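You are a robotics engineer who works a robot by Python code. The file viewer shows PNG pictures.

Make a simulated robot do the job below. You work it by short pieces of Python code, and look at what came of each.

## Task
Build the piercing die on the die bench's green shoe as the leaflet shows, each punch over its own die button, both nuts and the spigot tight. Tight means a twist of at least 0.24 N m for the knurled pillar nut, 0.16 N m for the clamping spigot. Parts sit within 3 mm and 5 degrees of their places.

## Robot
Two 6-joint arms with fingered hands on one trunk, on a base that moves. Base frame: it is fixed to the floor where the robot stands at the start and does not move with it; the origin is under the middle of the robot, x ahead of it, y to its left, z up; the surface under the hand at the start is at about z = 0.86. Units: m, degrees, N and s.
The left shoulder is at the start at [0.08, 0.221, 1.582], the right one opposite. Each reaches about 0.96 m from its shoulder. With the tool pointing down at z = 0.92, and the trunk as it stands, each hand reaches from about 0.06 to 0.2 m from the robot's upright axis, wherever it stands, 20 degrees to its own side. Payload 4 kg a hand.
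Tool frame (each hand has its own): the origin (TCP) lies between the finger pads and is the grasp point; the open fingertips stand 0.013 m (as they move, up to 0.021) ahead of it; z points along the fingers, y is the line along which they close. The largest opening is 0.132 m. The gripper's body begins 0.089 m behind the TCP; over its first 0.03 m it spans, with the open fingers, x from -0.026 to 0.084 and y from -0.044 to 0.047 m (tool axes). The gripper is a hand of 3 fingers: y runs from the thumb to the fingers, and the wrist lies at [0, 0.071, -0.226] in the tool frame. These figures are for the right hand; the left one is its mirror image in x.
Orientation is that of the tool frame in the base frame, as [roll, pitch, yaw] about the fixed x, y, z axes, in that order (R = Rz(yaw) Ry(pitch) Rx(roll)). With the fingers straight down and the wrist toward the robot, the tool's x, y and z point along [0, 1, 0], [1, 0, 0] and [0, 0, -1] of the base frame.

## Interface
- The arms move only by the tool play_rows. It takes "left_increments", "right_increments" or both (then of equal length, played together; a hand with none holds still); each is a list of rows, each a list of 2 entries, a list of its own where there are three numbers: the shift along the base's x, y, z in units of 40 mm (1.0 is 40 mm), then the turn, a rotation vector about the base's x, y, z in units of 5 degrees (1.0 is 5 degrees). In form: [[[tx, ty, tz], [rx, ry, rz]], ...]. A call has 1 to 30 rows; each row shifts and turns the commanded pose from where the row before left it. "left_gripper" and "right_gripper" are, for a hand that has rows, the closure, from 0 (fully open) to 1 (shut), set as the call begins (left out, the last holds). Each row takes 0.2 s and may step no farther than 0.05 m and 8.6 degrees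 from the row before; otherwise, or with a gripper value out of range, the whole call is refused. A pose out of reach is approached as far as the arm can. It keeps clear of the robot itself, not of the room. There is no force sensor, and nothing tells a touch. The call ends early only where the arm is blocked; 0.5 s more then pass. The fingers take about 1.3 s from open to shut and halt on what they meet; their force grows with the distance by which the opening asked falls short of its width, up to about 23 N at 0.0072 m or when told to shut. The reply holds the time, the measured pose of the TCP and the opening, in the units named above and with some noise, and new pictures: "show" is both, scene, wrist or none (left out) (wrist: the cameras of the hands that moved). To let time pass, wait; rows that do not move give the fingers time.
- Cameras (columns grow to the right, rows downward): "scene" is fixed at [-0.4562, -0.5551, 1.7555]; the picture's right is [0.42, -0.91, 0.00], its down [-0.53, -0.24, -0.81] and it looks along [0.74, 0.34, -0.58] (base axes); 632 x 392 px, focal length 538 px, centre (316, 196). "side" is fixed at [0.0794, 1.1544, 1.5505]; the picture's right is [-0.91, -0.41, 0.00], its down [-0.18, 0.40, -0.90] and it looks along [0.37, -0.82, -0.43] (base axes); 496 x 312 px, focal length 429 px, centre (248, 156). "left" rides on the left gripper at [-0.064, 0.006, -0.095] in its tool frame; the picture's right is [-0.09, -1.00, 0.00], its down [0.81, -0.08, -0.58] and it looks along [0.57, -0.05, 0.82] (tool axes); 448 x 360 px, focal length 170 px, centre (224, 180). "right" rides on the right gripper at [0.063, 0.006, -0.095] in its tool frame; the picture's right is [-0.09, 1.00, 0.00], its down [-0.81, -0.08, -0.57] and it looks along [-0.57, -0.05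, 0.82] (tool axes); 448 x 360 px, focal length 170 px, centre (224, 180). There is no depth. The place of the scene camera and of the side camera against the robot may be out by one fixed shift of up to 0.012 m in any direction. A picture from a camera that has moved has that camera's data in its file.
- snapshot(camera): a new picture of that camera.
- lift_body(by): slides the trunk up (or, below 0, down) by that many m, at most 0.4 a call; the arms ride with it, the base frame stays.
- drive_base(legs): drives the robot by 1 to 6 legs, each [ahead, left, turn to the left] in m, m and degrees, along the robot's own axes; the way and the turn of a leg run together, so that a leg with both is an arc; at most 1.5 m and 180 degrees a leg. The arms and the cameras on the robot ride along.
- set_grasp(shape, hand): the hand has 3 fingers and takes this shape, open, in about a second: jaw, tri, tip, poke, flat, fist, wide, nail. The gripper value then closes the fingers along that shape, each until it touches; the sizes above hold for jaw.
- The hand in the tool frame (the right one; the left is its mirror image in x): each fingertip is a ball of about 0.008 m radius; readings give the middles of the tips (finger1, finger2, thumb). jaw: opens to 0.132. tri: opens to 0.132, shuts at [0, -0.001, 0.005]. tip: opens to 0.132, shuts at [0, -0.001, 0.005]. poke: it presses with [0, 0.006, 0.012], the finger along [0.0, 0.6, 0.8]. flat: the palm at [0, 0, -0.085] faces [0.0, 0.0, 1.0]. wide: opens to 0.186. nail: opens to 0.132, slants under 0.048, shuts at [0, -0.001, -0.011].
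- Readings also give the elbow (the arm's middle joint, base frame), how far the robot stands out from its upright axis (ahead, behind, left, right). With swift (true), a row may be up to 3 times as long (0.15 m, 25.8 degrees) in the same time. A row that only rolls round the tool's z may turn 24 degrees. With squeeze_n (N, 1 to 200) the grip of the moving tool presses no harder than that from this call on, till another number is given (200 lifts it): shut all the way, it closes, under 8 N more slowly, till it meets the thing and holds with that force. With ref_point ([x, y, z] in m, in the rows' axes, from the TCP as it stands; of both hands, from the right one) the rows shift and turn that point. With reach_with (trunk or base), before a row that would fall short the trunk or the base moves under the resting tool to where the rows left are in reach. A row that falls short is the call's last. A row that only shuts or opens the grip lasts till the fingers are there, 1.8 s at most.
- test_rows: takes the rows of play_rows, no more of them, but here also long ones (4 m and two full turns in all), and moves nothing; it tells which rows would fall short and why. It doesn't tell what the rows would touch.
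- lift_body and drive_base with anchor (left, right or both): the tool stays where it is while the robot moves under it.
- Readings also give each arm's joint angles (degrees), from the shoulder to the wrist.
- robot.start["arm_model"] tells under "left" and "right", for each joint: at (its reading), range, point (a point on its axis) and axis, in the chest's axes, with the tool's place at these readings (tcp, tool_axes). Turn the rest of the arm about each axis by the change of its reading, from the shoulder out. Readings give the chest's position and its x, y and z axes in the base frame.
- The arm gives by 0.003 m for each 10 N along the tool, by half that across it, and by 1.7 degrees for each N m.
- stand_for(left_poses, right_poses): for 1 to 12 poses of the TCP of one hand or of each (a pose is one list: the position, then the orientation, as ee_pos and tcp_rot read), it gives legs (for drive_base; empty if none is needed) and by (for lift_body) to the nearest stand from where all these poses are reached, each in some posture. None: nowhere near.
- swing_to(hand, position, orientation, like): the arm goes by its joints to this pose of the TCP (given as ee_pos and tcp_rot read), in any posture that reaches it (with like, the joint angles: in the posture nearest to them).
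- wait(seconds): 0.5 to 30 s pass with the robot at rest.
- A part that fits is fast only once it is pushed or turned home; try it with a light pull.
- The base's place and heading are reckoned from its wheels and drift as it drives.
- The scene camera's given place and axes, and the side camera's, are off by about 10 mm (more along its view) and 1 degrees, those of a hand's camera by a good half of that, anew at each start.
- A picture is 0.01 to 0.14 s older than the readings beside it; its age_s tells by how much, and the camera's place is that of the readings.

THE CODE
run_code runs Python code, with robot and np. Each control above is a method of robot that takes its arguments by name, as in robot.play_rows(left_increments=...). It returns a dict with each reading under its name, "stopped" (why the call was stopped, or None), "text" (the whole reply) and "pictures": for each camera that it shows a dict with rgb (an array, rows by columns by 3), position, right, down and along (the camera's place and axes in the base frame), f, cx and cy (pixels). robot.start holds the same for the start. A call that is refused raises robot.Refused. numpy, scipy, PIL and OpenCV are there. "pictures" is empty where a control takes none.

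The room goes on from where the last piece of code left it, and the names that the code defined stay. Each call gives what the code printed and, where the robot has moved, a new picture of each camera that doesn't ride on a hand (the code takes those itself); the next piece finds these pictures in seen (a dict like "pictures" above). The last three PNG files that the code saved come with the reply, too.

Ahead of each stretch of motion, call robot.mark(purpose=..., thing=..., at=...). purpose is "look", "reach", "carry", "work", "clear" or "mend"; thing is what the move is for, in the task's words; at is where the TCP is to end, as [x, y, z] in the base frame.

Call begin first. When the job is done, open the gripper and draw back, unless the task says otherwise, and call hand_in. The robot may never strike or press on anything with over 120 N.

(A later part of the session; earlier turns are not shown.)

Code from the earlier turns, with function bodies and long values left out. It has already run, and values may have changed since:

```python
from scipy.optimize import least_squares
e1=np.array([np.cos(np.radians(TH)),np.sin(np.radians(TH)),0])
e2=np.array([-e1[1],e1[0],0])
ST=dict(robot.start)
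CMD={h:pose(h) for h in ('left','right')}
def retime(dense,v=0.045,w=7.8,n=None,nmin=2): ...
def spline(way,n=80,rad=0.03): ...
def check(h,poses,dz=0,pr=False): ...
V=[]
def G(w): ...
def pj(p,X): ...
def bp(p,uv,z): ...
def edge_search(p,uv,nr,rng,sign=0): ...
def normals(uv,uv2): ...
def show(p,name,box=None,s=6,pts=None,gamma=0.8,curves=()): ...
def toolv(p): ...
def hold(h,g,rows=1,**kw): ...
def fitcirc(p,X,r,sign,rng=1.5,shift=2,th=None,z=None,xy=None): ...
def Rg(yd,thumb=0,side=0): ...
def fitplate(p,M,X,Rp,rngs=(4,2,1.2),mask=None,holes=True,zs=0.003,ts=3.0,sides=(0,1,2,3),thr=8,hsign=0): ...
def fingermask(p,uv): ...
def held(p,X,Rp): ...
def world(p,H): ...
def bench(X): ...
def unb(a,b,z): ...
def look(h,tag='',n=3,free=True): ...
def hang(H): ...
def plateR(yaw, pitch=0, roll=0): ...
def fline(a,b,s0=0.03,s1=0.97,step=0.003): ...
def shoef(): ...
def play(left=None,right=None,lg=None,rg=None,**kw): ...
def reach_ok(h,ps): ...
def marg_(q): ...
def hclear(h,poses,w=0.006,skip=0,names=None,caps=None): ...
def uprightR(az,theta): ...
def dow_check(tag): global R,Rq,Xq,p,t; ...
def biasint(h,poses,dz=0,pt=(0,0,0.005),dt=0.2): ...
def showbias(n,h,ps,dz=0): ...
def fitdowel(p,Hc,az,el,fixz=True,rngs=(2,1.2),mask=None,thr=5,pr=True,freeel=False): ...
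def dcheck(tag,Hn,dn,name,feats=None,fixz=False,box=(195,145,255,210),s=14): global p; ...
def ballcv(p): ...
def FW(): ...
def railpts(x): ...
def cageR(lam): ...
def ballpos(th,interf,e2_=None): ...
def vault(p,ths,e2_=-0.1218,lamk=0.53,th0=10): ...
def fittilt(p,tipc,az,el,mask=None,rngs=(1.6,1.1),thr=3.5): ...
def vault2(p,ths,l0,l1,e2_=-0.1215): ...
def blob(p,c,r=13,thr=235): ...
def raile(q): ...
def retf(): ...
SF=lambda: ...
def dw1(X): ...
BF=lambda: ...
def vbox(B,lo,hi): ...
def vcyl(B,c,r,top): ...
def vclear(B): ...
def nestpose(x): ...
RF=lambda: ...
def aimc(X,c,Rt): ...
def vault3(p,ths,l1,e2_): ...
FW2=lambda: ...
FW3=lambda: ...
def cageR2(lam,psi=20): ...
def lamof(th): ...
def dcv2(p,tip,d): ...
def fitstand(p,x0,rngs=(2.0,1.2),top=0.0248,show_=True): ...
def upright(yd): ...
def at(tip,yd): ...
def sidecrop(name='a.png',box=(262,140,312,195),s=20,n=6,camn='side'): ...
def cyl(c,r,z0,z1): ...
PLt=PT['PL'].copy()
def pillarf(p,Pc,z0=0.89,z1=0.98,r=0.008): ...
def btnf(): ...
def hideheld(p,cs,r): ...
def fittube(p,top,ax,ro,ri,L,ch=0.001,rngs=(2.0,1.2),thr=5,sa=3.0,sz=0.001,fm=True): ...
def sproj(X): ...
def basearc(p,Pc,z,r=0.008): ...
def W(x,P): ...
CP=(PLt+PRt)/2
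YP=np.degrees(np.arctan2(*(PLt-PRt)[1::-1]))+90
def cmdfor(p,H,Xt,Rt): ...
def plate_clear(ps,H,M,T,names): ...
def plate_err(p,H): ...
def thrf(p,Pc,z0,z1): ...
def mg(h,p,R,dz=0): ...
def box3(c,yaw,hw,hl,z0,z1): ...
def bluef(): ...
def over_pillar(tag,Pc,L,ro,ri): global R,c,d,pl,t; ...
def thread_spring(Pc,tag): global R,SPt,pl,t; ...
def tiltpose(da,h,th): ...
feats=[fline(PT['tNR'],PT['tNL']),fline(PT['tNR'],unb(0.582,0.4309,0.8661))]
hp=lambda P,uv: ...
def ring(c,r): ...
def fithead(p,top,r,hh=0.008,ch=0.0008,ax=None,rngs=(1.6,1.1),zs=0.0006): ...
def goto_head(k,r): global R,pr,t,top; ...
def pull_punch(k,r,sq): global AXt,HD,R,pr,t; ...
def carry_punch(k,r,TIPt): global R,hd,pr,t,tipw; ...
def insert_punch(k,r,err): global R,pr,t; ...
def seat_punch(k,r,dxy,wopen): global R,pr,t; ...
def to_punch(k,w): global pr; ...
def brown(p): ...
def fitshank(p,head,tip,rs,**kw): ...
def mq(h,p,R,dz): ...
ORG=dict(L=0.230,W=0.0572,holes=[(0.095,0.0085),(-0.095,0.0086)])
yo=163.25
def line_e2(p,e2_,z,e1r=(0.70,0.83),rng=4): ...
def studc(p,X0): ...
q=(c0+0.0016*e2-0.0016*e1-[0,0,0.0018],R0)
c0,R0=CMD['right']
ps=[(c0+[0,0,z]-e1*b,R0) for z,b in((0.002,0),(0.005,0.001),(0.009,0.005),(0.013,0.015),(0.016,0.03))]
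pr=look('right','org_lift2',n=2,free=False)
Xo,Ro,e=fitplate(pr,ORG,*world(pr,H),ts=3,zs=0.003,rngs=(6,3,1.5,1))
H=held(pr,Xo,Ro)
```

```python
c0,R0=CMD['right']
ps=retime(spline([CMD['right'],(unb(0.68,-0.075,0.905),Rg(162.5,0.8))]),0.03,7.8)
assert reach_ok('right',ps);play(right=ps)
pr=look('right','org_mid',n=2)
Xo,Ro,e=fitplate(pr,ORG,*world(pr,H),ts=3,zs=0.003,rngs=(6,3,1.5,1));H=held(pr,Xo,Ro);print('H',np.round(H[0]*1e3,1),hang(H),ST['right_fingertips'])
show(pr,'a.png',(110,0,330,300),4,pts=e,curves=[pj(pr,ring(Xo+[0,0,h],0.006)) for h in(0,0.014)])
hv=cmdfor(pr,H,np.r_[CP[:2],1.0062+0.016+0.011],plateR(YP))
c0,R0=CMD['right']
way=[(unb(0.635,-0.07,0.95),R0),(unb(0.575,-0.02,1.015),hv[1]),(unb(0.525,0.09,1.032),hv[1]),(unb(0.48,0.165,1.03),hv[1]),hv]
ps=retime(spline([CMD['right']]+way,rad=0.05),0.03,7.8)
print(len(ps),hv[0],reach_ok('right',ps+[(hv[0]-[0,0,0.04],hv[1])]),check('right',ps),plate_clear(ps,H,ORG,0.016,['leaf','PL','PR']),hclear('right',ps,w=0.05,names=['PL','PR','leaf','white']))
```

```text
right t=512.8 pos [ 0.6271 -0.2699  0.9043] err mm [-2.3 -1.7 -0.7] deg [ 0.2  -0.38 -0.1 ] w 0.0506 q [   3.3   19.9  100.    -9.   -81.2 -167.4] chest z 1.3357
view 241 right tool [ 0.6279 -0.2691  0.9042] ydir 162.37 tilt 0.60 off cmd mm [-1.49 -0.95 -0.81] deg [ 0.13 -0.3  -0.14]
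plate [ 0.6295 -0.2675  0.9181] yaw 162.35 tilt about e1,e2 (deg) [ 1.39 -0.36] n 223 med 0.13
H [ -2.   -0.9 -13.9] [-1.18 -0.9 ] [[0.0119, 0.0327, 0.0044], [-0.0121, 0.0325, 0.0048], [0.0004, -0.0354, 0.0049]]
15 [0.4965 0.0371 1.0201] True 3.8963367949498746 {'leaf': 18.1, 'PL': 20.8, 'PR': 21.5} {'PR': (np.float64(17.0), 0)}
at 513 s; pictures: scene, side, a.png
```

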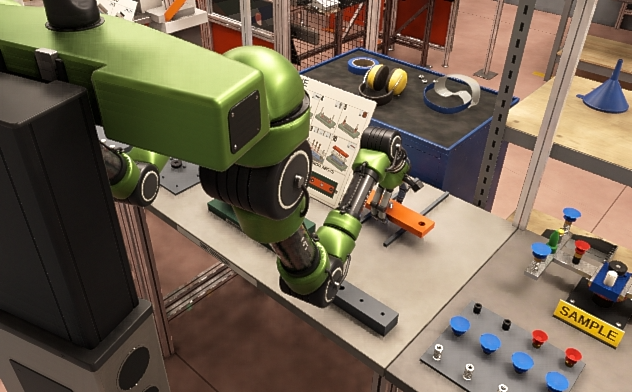

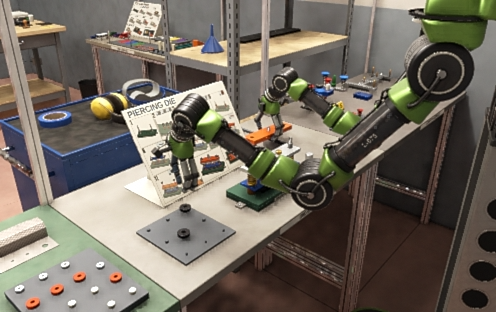

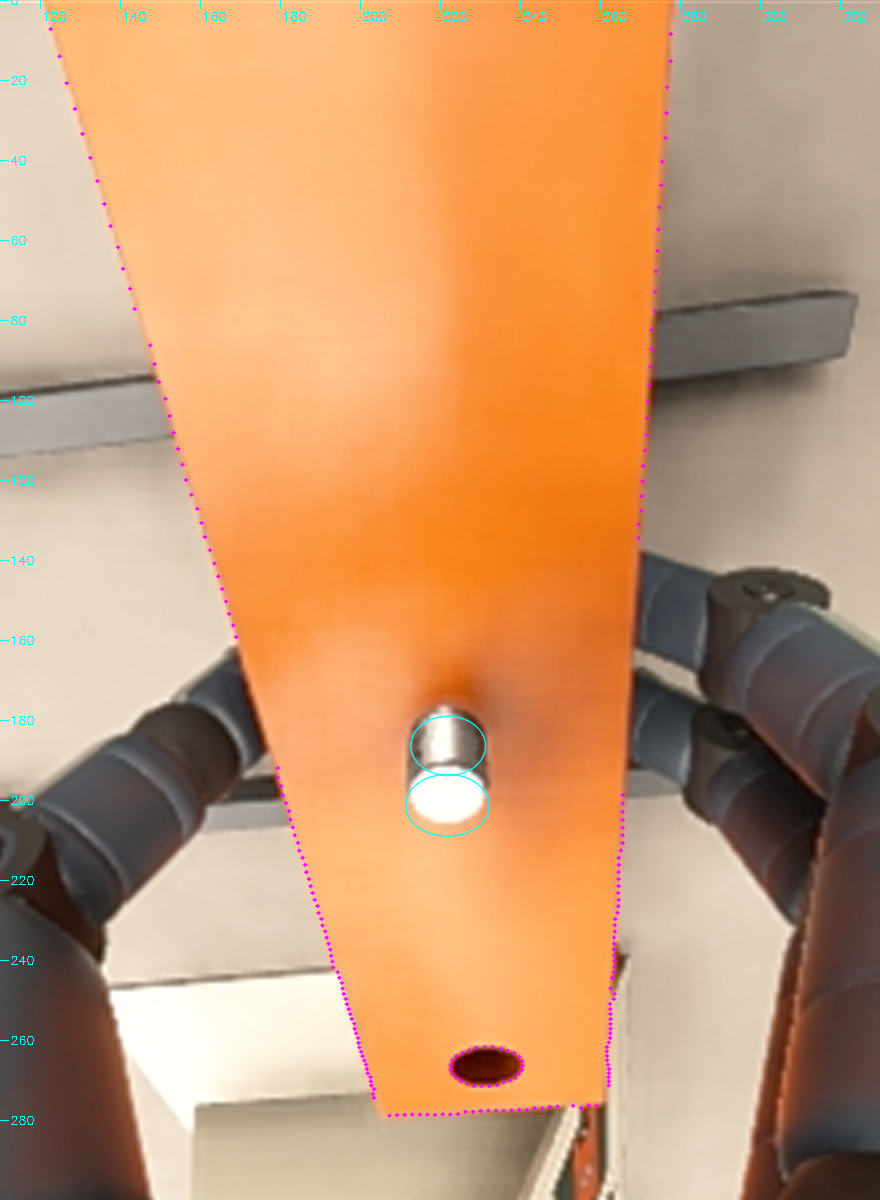

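```python
def studtop(p,X0):
    X,rr,rms,e=fitcirc(p,X0,0.0053,0,shift=3);return pj(p,X[None])[0],rr,rms
res=[]
for i,ce in((233,(0.8731,-0.07395)),(237,(0.8753,-0.0754))):
    q=V[i];X0=unb(*ce,0.8895);uv,rr,rms=studtop(q,X0+[0,0,0.013])
    hs=np.linspace(0.008,0.02,121);dd=[np.linalg.norm(pj(q,(X0+[0,0,h])[None])[0]-uv) for h in hs];print(i,uv,rr,rms,'h',hs[np.argmin(dd)],min(dd));res.append(hs[np.argmin(dd)])
HST=np.mean(res)
def fitorg(p,H0,W=None):
    X0,R0_=world(p,H0);out=[]
    uv,rr,rms=studtop(p,X0+HST*R0_[:,2]+R0_@[0,-0.002,0])
    for W_ in(0.0555,0.0565,0.0575):
        X,Rp,e=fitplate(p,dict(ORG,W=W_),X0,R0_,ts=3,zs=0.005,rngs=(3,1.5,1))
        out.append((W_,(pj(p,(X+HST*Rp[:,2])[None])[0]-uv),held(p,X,Rp)))
        print(W_,np.round(out[-1][1],2),np.round(out[-1][2][0]*1e3,1),hang(out[-1][2]))
    return out
o=fitorg(pr,H)
```

```text
233 [223.4886 167.0515] 0.005273785413185796 0.19503071114425619 h 0.0143 0.03692037847374792
237 [221.4699 169.3923] 0.005191121635944145 0.1998535038449778 h 0.0142 0.025217092353816906
plate [ 0.6279 -0.2717  0.9206] yaw 162.33 tilt about e1,e2 (deg) [ 1.28 -0.43] n 221 med 0.13
0.0555 [-0.25 -0.4 ] [  2.4  -0.7 -16.4] [-1.07 -0.96]
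plate [ 0.6289 -0.2692  0.9191] yaw 162.35 tilt about e1,e2 (deg) [ 1.34 -0.32] n 221 med 0.12
0.0565 [-0.04  1.48] [ -0.3  -0.8 -14.9] [-1.13 -0.85]
plate [ 0.6298 -0.2667  0.9177] yaw 162.36 tilt about e1,e2 (deg) [ 1.39 -0.31] n 225 med 0.13
0.0575 [0.22 3.27] [ -2.9  -0.9 -13.5] [-1.18 -0.85]
at 513 s; pictures: none, as the robot has not moved
```

```python
ORG=dict(L=0.230,W=0.0558,holes=[(0.095,0.0085),(-0.095,0.0086)])
Xo,Ro,e=fitplate(pr,ORG,*world(pr,o[0][2]),ts=3,zs=0.005,rngs=(3,1.5,1));H=held(pr,Xo,Ro);print('H',np.round(H[0]*1e3,1),hang(H))
hv=cmdfor(pr,H,np.r_[CP[:2],1.0062+0.016+0.013],plateR(YP,0.5))
c0,R0=CMD['right']
way=[(unb(0.635,-0.07,0.95),R0),(unb(0.575,-0.02,1.015),hv[1]),(unb(0.525,0.09,1.032),hv[1]),(unb(0.48,0.165,1.03),hv[1]),hv]
ps=retime(spline([CMD['right']]+way,rad=0.05),0.03,7.8)
print(hv[0]);assert reach_ok('right',ps+[(hv[0]-[0,0,0.04],hv[1])])
play(right=ps)
pr=look('right','org_over')
Xo,Ro,e=fitplate(pr,ORG,*world(pr,H),ts=3,zs=0.004,rngs=(5,3,1.5,1));H=held(pr,Xo,Ro);print('H',np.round(H[0]*1e3,1),hang(H),ST['right_fingertips'])
plate_err(pr,H)
show(pr,'a.png',(110,0,330,300),4,pts=e,curves=[pj(pr,f[0]) for f in feats+shoef()])
A=sidecrop('b.png',(236,120,306,190),s=14,n=8)
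```

```text
plate [ 0.6282 -0.271   0.9201] yaw 162.34 tilt about e1,e2 (deg) [ 1.32 -0.4 ] n 219 med 0.12
H [  1.7  -0.7 -15.9] [-1.11 -0.94]
[0.4976 0.0405 1.02  ]
right t=516.9 pos [0.4961 0.0402 1.0196] err mm [-1.5 -0.3 -0.4] deg [ 0.09 -0.12 -0.19] w 0.05 q [ -39.1   26.1  112.9  -35.  -111.4 -145.9] chest z 1.3348
view 242 right tool [0.4968 0.0399 1.02  ] ydir 163.17 tilt 2.02 off cmd mm [-0.87 -0.6  -0.  ] deg [ 0.11 -0.11 -0.18]
plate [0.4973 0.038  1.0356] yaw 163.19 tilt about e1,e2 (deg) [ 0.41 -0.63] n 205 med 0.12
H [  2.2  -0.7 -15.6] [-2.1  -1.74] [[0.0119, 0.0327, 0.0044], [-0.0121, 0.0325, 0.0048], [0.0004, -0.0354, 0.0049]]
plate-pillars mm [0.56 0.06] top z 1.0356 dyaw -0.03 left up 0.41 far up 0.62
at 517 s; pictures: scene, side, a.png, b.png
```

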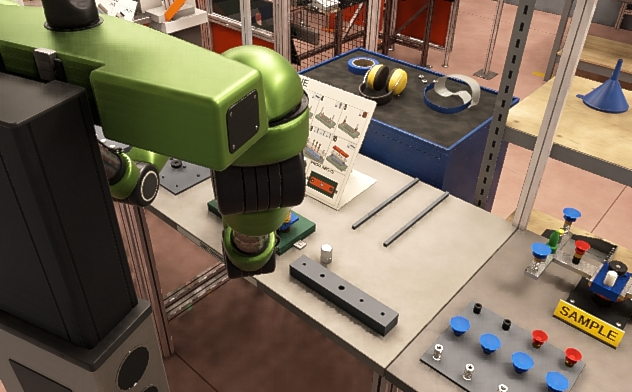

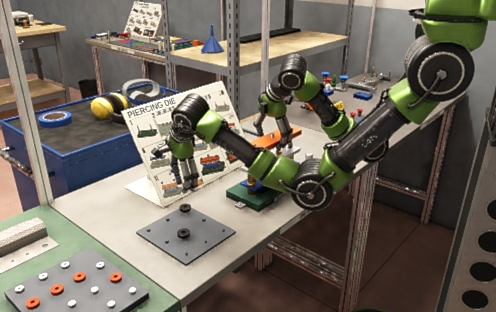

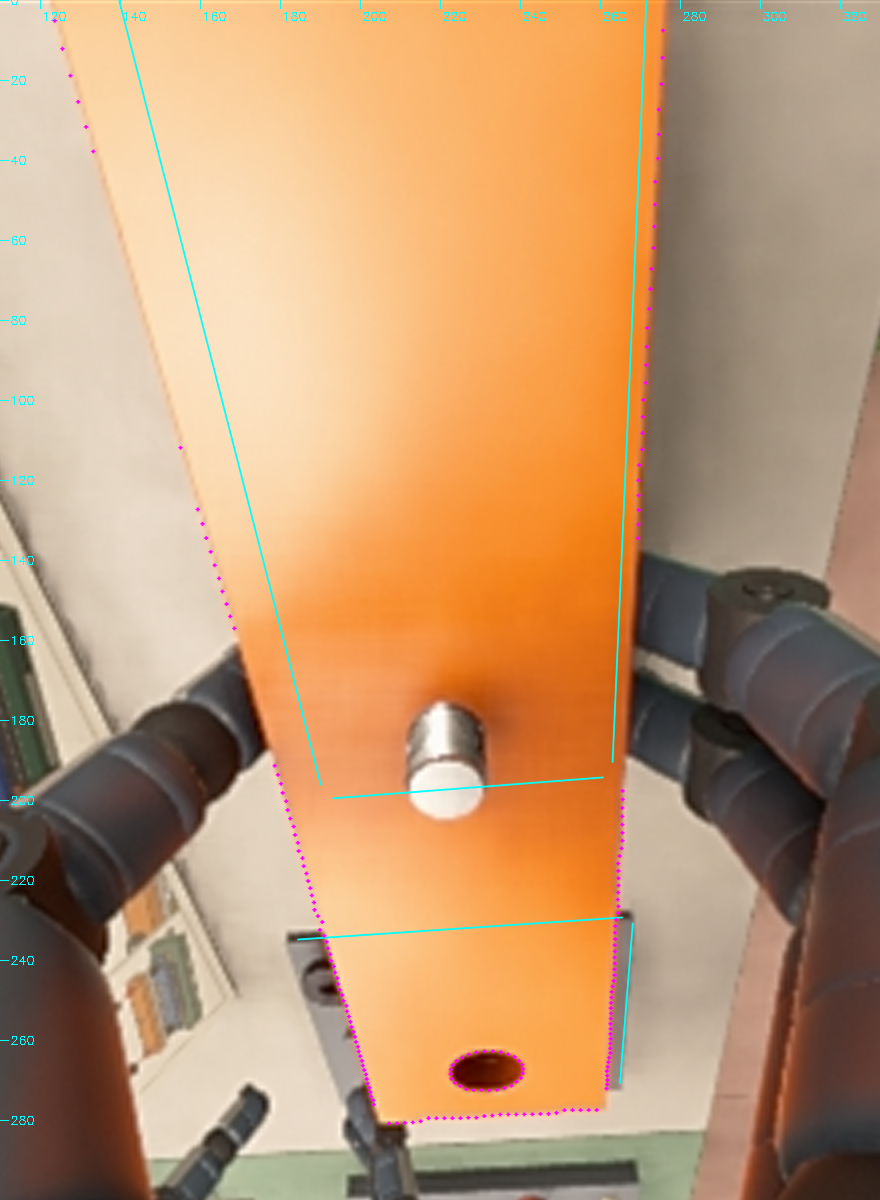

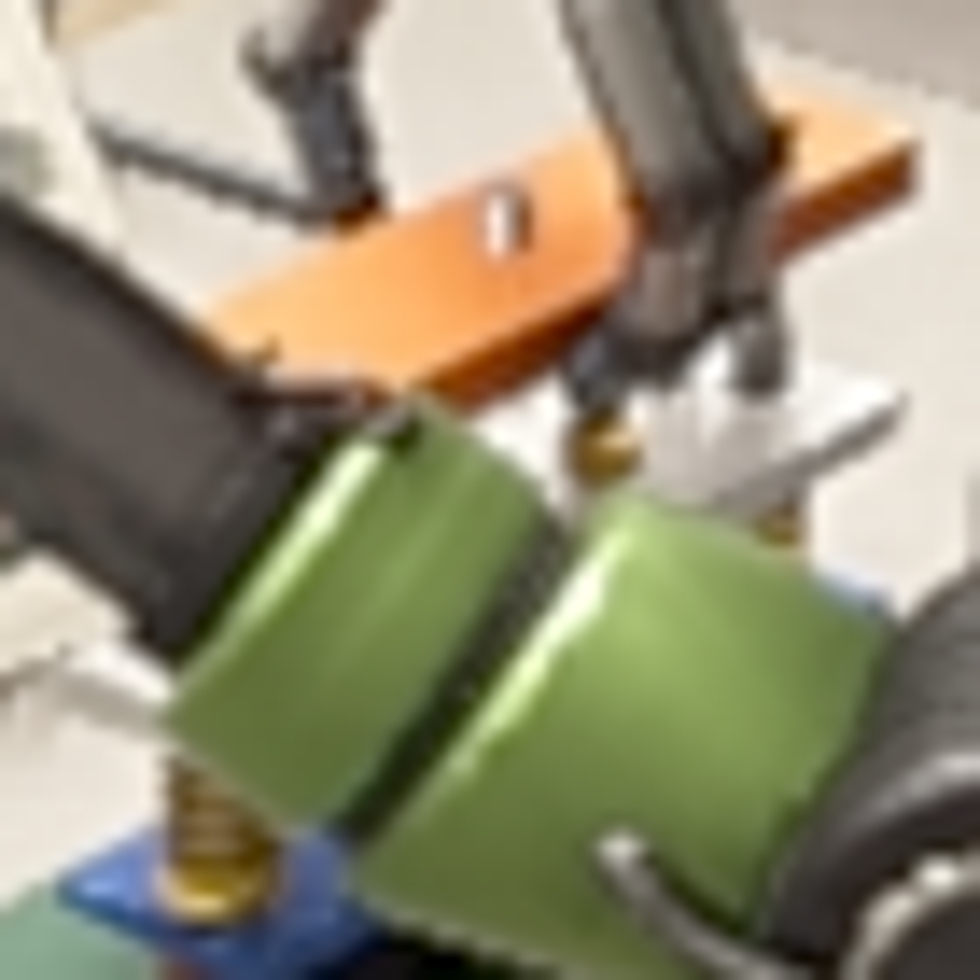

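```python
import inspect
print(ORG, H, HST)
pr=look('right','org')
X,Rp=world(pr,H)
X2,R2,ee=fitplate(pr,ORG,X,Rp,rngs=(2,1.5,1.2))
show(pr,'a.png',pts=ee)
sidecrop('b.png',box=(230,115,330,200),s=12)
```

```text
{'L': 0.23, 'W': 0.0558, 'holes': [(0.095, 0.0085), (-0.095, 0.0086)]} (array([ 0.0022, -0.0007, -0.0156]), array([[ 0.0007, -0.9993,  0.0366],
       [-0.9995,  0.0004,  0.0303],
       [-0.0303, -0.0366, -0.9989]])) 0.01425
view 243 right tool [0.4968 0.0399 1.02  ] ydir 163.17 tilt 2.02 off cmd mm [-0.87 -0.6  -0.  ] deg [ 0.11 -0.11 -0.18]
plate [0.4973 0.038  1.0356] yaw 163.19 tilt about e1,e2 (deg) [ 0.4 -0.6] n 208 med 0.09
at 517 s; pictures: a.png, b.png
```

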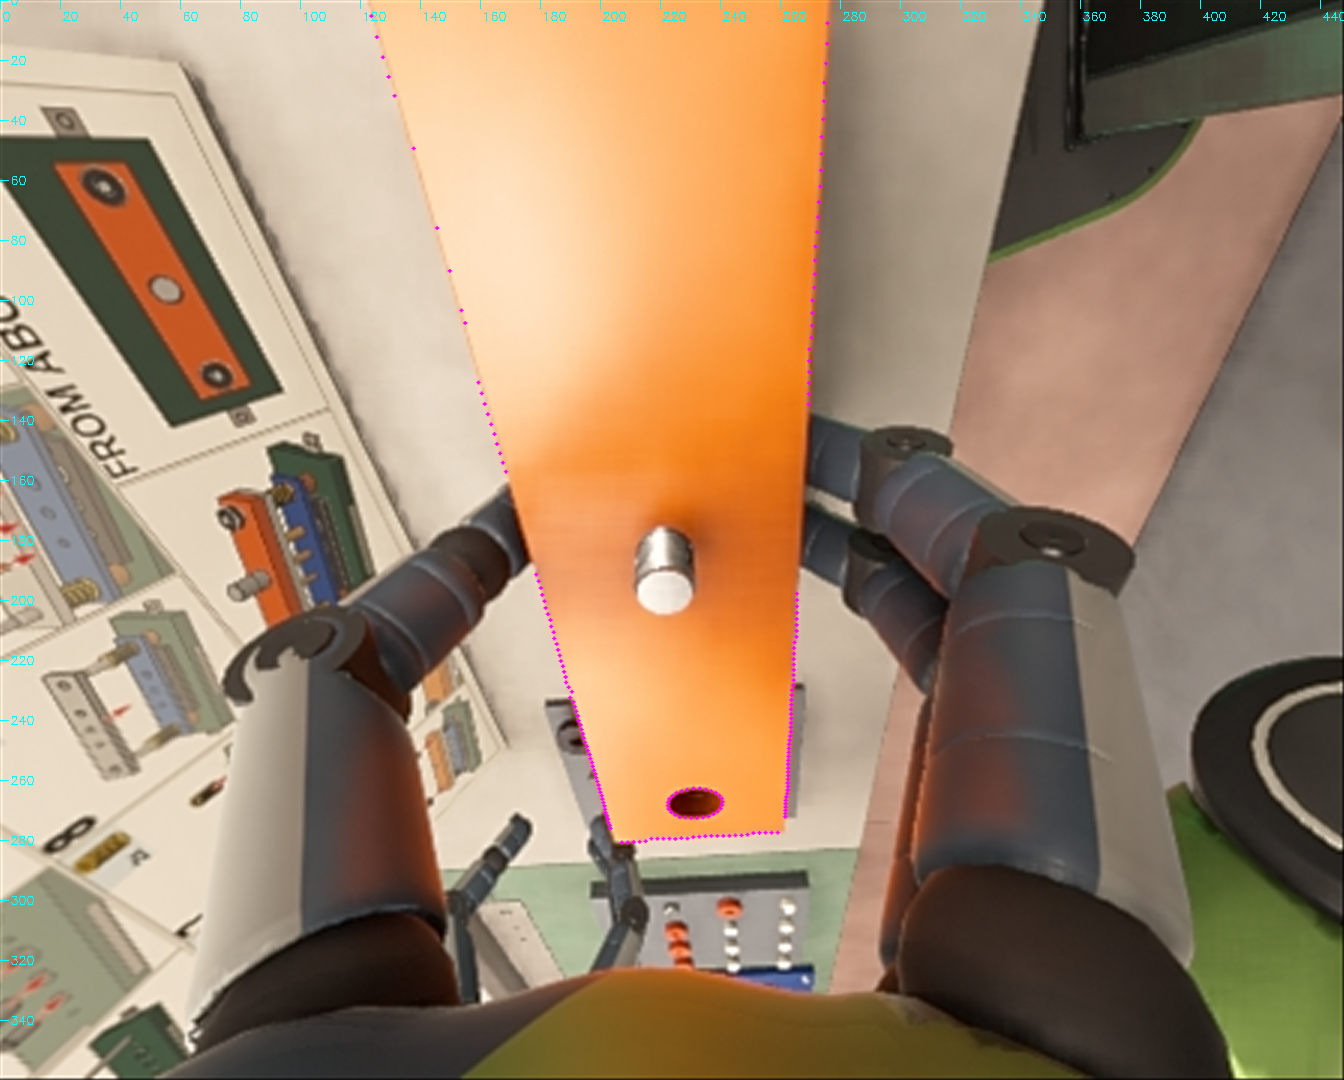

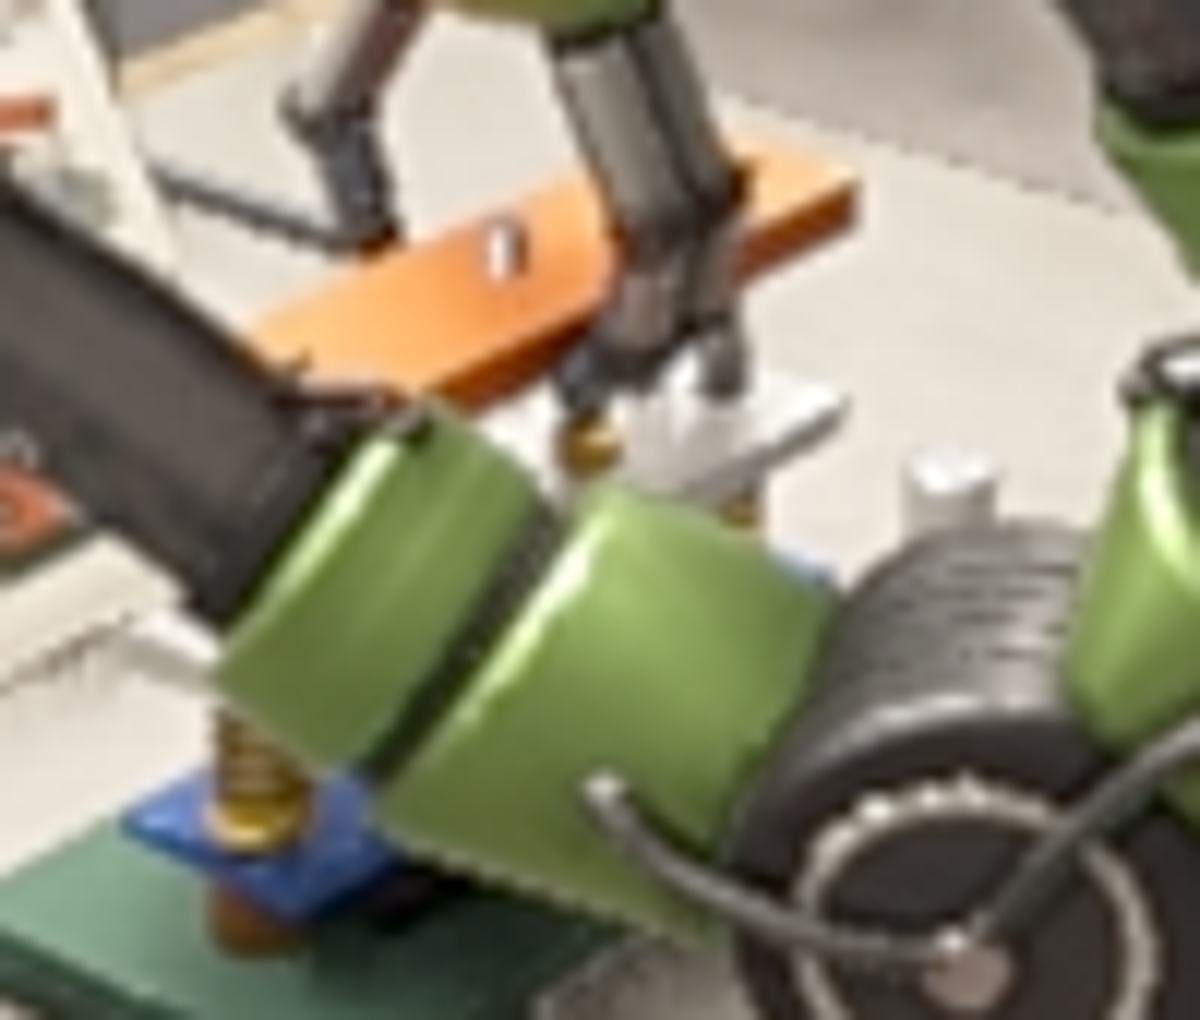

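```python
H=held(pr,X2,R2);print(H[0],hang(H))
Xt=np.r_[CP[:2],1.010]-0.0006*e2
q=cmdfor(pr,H,Xt,plateR(YP));print(q[0],mq('right',q[0],q[1],ST.get('dz',0)) if False else '')
ps=retime(spline([CMD['right'],q]),v=0.008,w=2)
print(len(ps),reach_ok('right',ps))
robot.mark(purpose='carry',thing='orange top plate',at=[float(x) for x in q[0]])
play(right=ps)
pr=look('right','org')
X,Rp=world(pr,H)
X2,R2,ee=fitplate(pr,ORG,X,Rp,rngs=(3,1.5,1.2))
H2=held(pr,X2,R2);print(H2[0],hang(H2));plate_err(pr,H2)
show(pr,'a.png',pts=ee);show(pr,'c.png',box=(190,240,280,300),s=14)
sidecrop('b.png',box=(230,115,330,200),s=12);
```

```text
[ 0.0022 -0.0007 -0.0156] [-2.08 -1.71]
[0.4967 0.04   0.9944] 
5 True
right t=518.4 pos [0.4952 0.0395 0.9928] err mm [-1.5 -0.5 -1.6] deg [ 0.03 -0.31 -0.23] w 0.05 q [ -39.    23.6  111.5  -34.2 -108.8 -143.9] chest z 1.3348
view 244 right tool [0.4958 0.0393 0.9936] ydir 163.10 tilt 2.58 off cmd mm [-0.97 -0.64 -0.78] deg [ 0.02 -0.32 -0.28]
plate [0.4962 0.037  1.0089] yaw 163.03 tilt about e1,e2 (deg) [0.42 0.09] n 220 med 0.18
[ 0.0027 -0.0007 -0.0152] [-2.52 -1.39]
plate-pillars mm [-0.21 -1.22] top z 1.0089 dyaw -0.19 left up 0.42 far up -0.10
at 518 s; pictures: scene, side, a.png, c.png, b.png
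```

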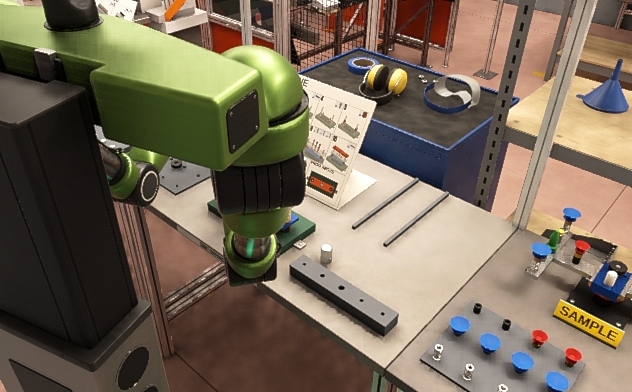

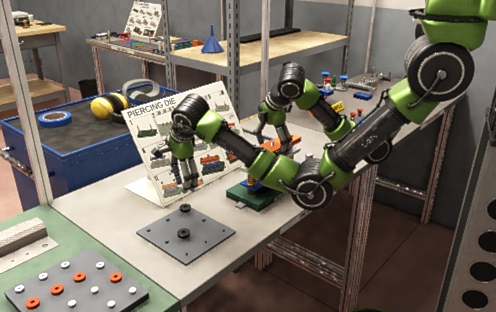

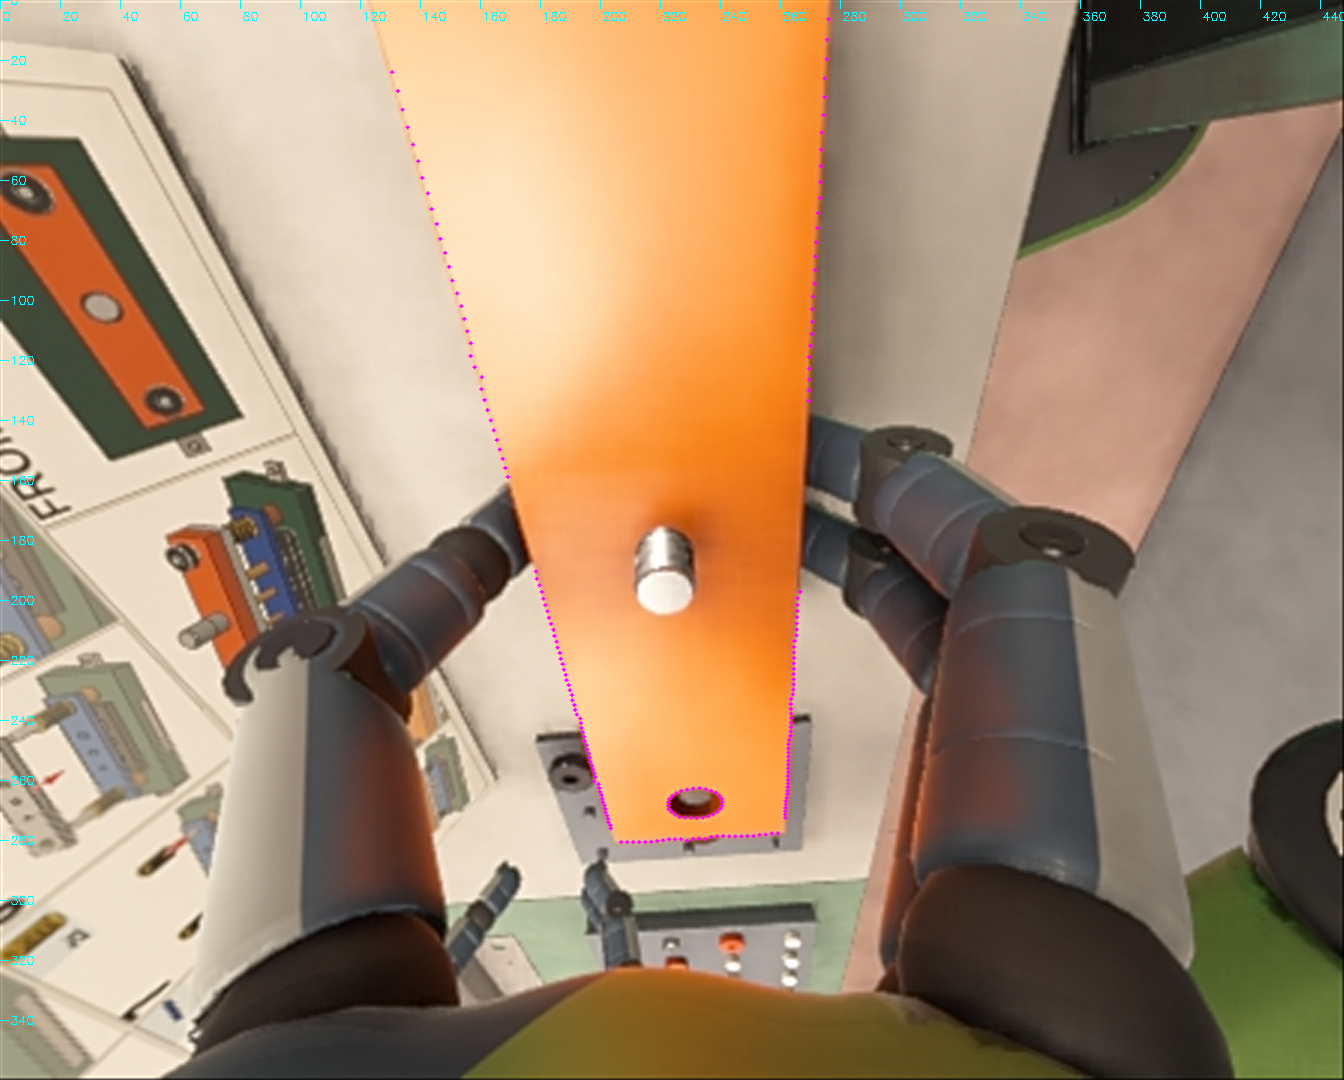

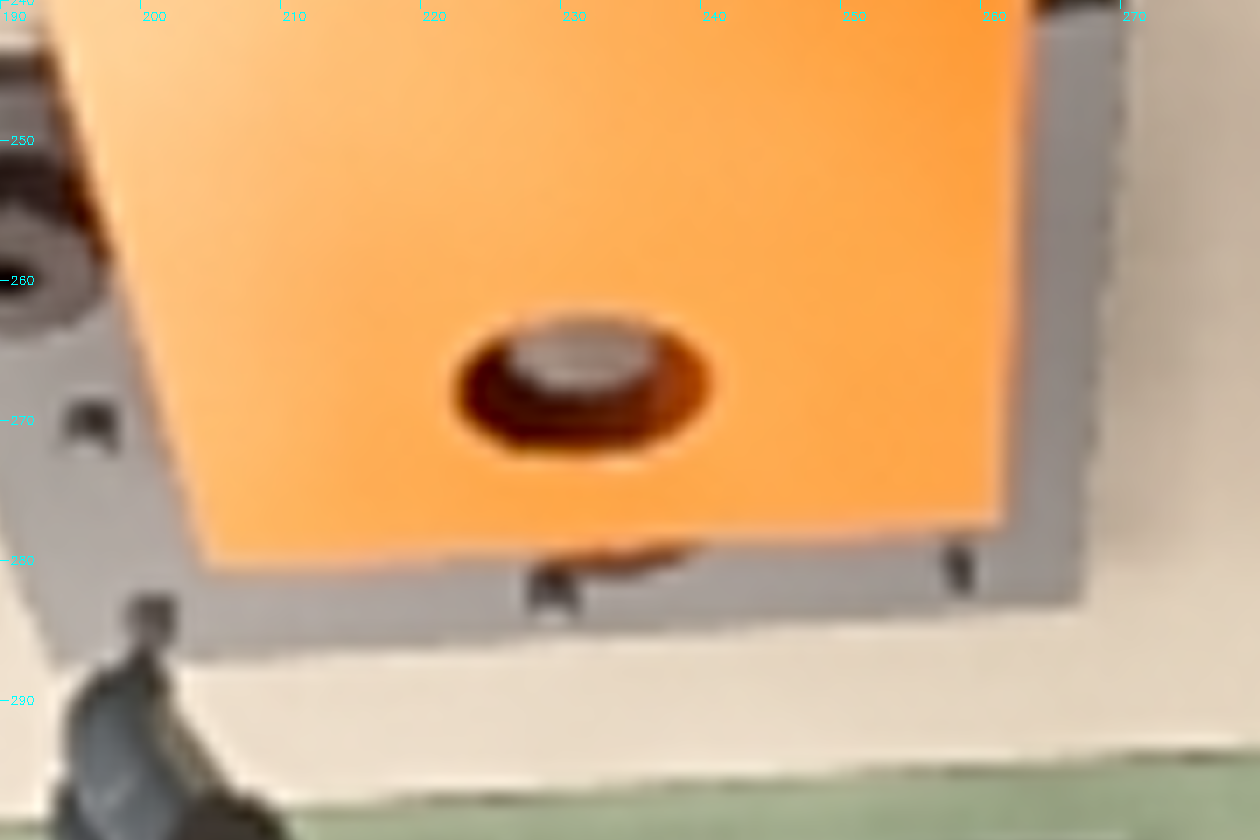

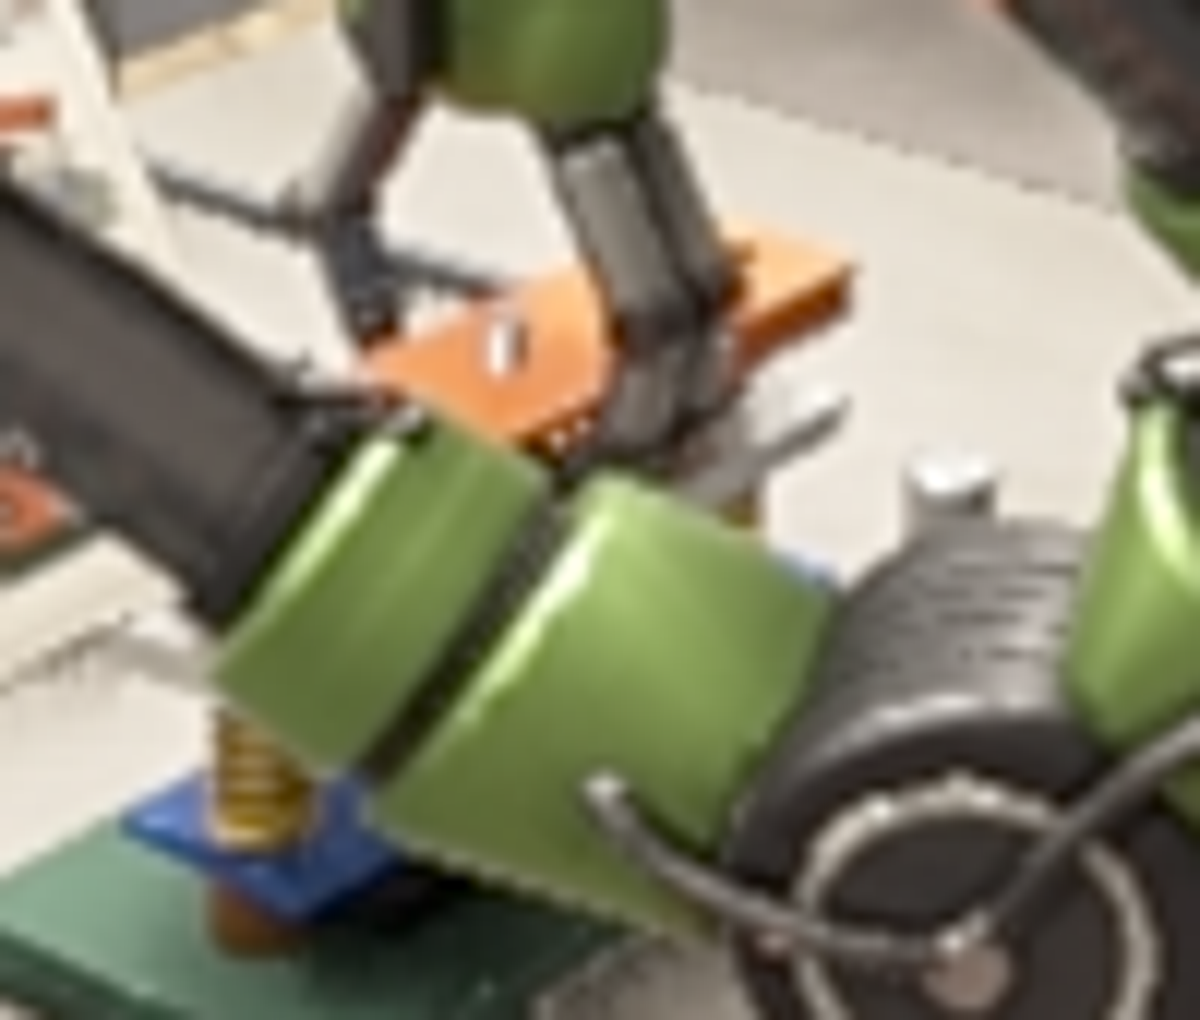

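```python
top=np.r_[PLt[:2],1.006]
cv=pj(pr,ring(top,0.006));hc=X2+R2@[0,0.095,0]
show(pr,'c.png',box=(215,255,250,280),s=36,curves=[cv,pj(pr,ring(hc,0.0085))])
print(hc,bench(hc),bench(top),PLt)
```

```text
[0.5239 0.1278 1.0096] [0.4647 0.2737 1.0096] [0.4646 0.2745 1.006 ] [0.524  0.1287 1.0042]
at 518 s; pictures: c.png
```

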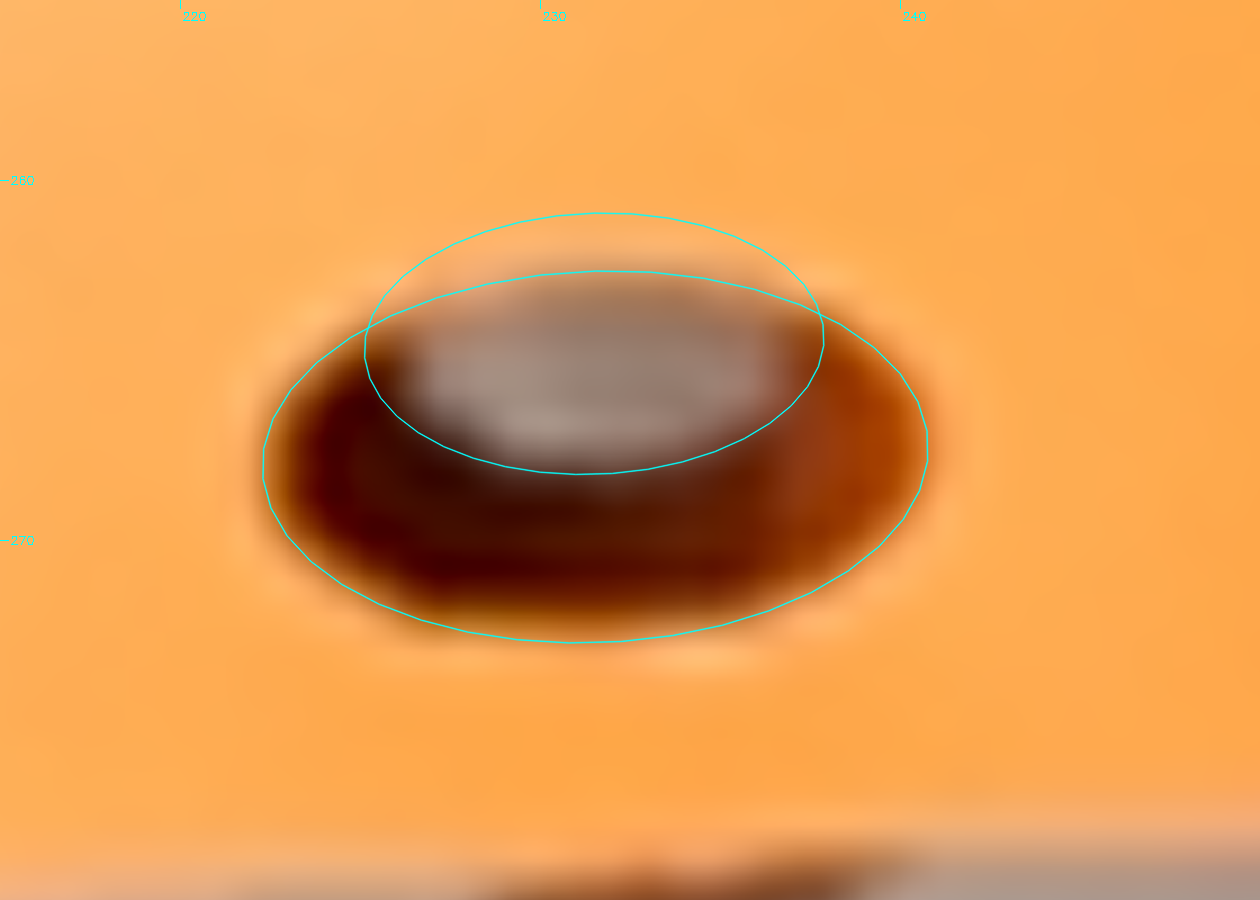

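```python
H=H2
Xt=np.r_[CP[:2],0.9962]-0.0003*e2
q=cmdfor(pr,H,Xt,plateR(YP));print(q[0]-CMD['right'][0])
qm=(np.r_[q[0][:2],CMD['right'][0][2]-0.005],q[1])
ps=retime(spline([CMD['right'],qm,q],rad=0.002),v=0.004,w=2)
print(len(ps),reach_ok('right',ps))
robot.mark(purpose='carry',thing='orange top plate',at=[float(x) for x in q[0]])
play(right=ps)
pr=look('right','org')
X,Rp=world(pr,H)
X2,R2,ee=fitplate(pr,ORG,X,Rp,rngs=(3,1.5,1.2),holes=False)
H2=held(pr,X2,R2);print(H2[0],hang(H2));plate_err(pr,H2)
top=np.r_[PLt[:2],1.006];hc=X2+R2@[0,0.095,0]
show(pr,'a.png',pts=ee);show(pr,'c.png',box=(205,250,260,290),s=22,curves=[pj(pr,ring(top,0.005)),pj(pr,ring(hc,0.0085))])
sidecrop('b.png',box=(230,115,330,200),s=12);
```

```text
[ 0.0005  0.0007 -0.0127]
5 True
right t=519.8 pos [0.4958 0.0396 0.9803] err mm [-1.4 -1.1 -1.4] deg [-0.18 -0.36 -0.51] w 0.05 q [ -39.3   22.6  110.4  -34.4 -107.1 -142.9] chest z 1.3348
view 245 right tool [0.497  0.04   0.9807] ydir 163.07 tilt 2.93 off cmd mm [-0.16 -0.65 -0.97] deg [-0.11 -0.38 -0.48]
plate [0.4973 0.0376 0.9961] yaw 163.00 tilt about e1,e2 (deg) [0.36 0.05] n 188 med 0.18
[ 0.0029 -0.0006 -0.0153] [-2.98 -1.25]
plate-pillars mm [ 0.72 -0.27] top z 0.9961 dyaw -0.22 left up 0.36 far up -0.05
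at 520 s; pictures: scene, side, a.png, c.png, b.png
```

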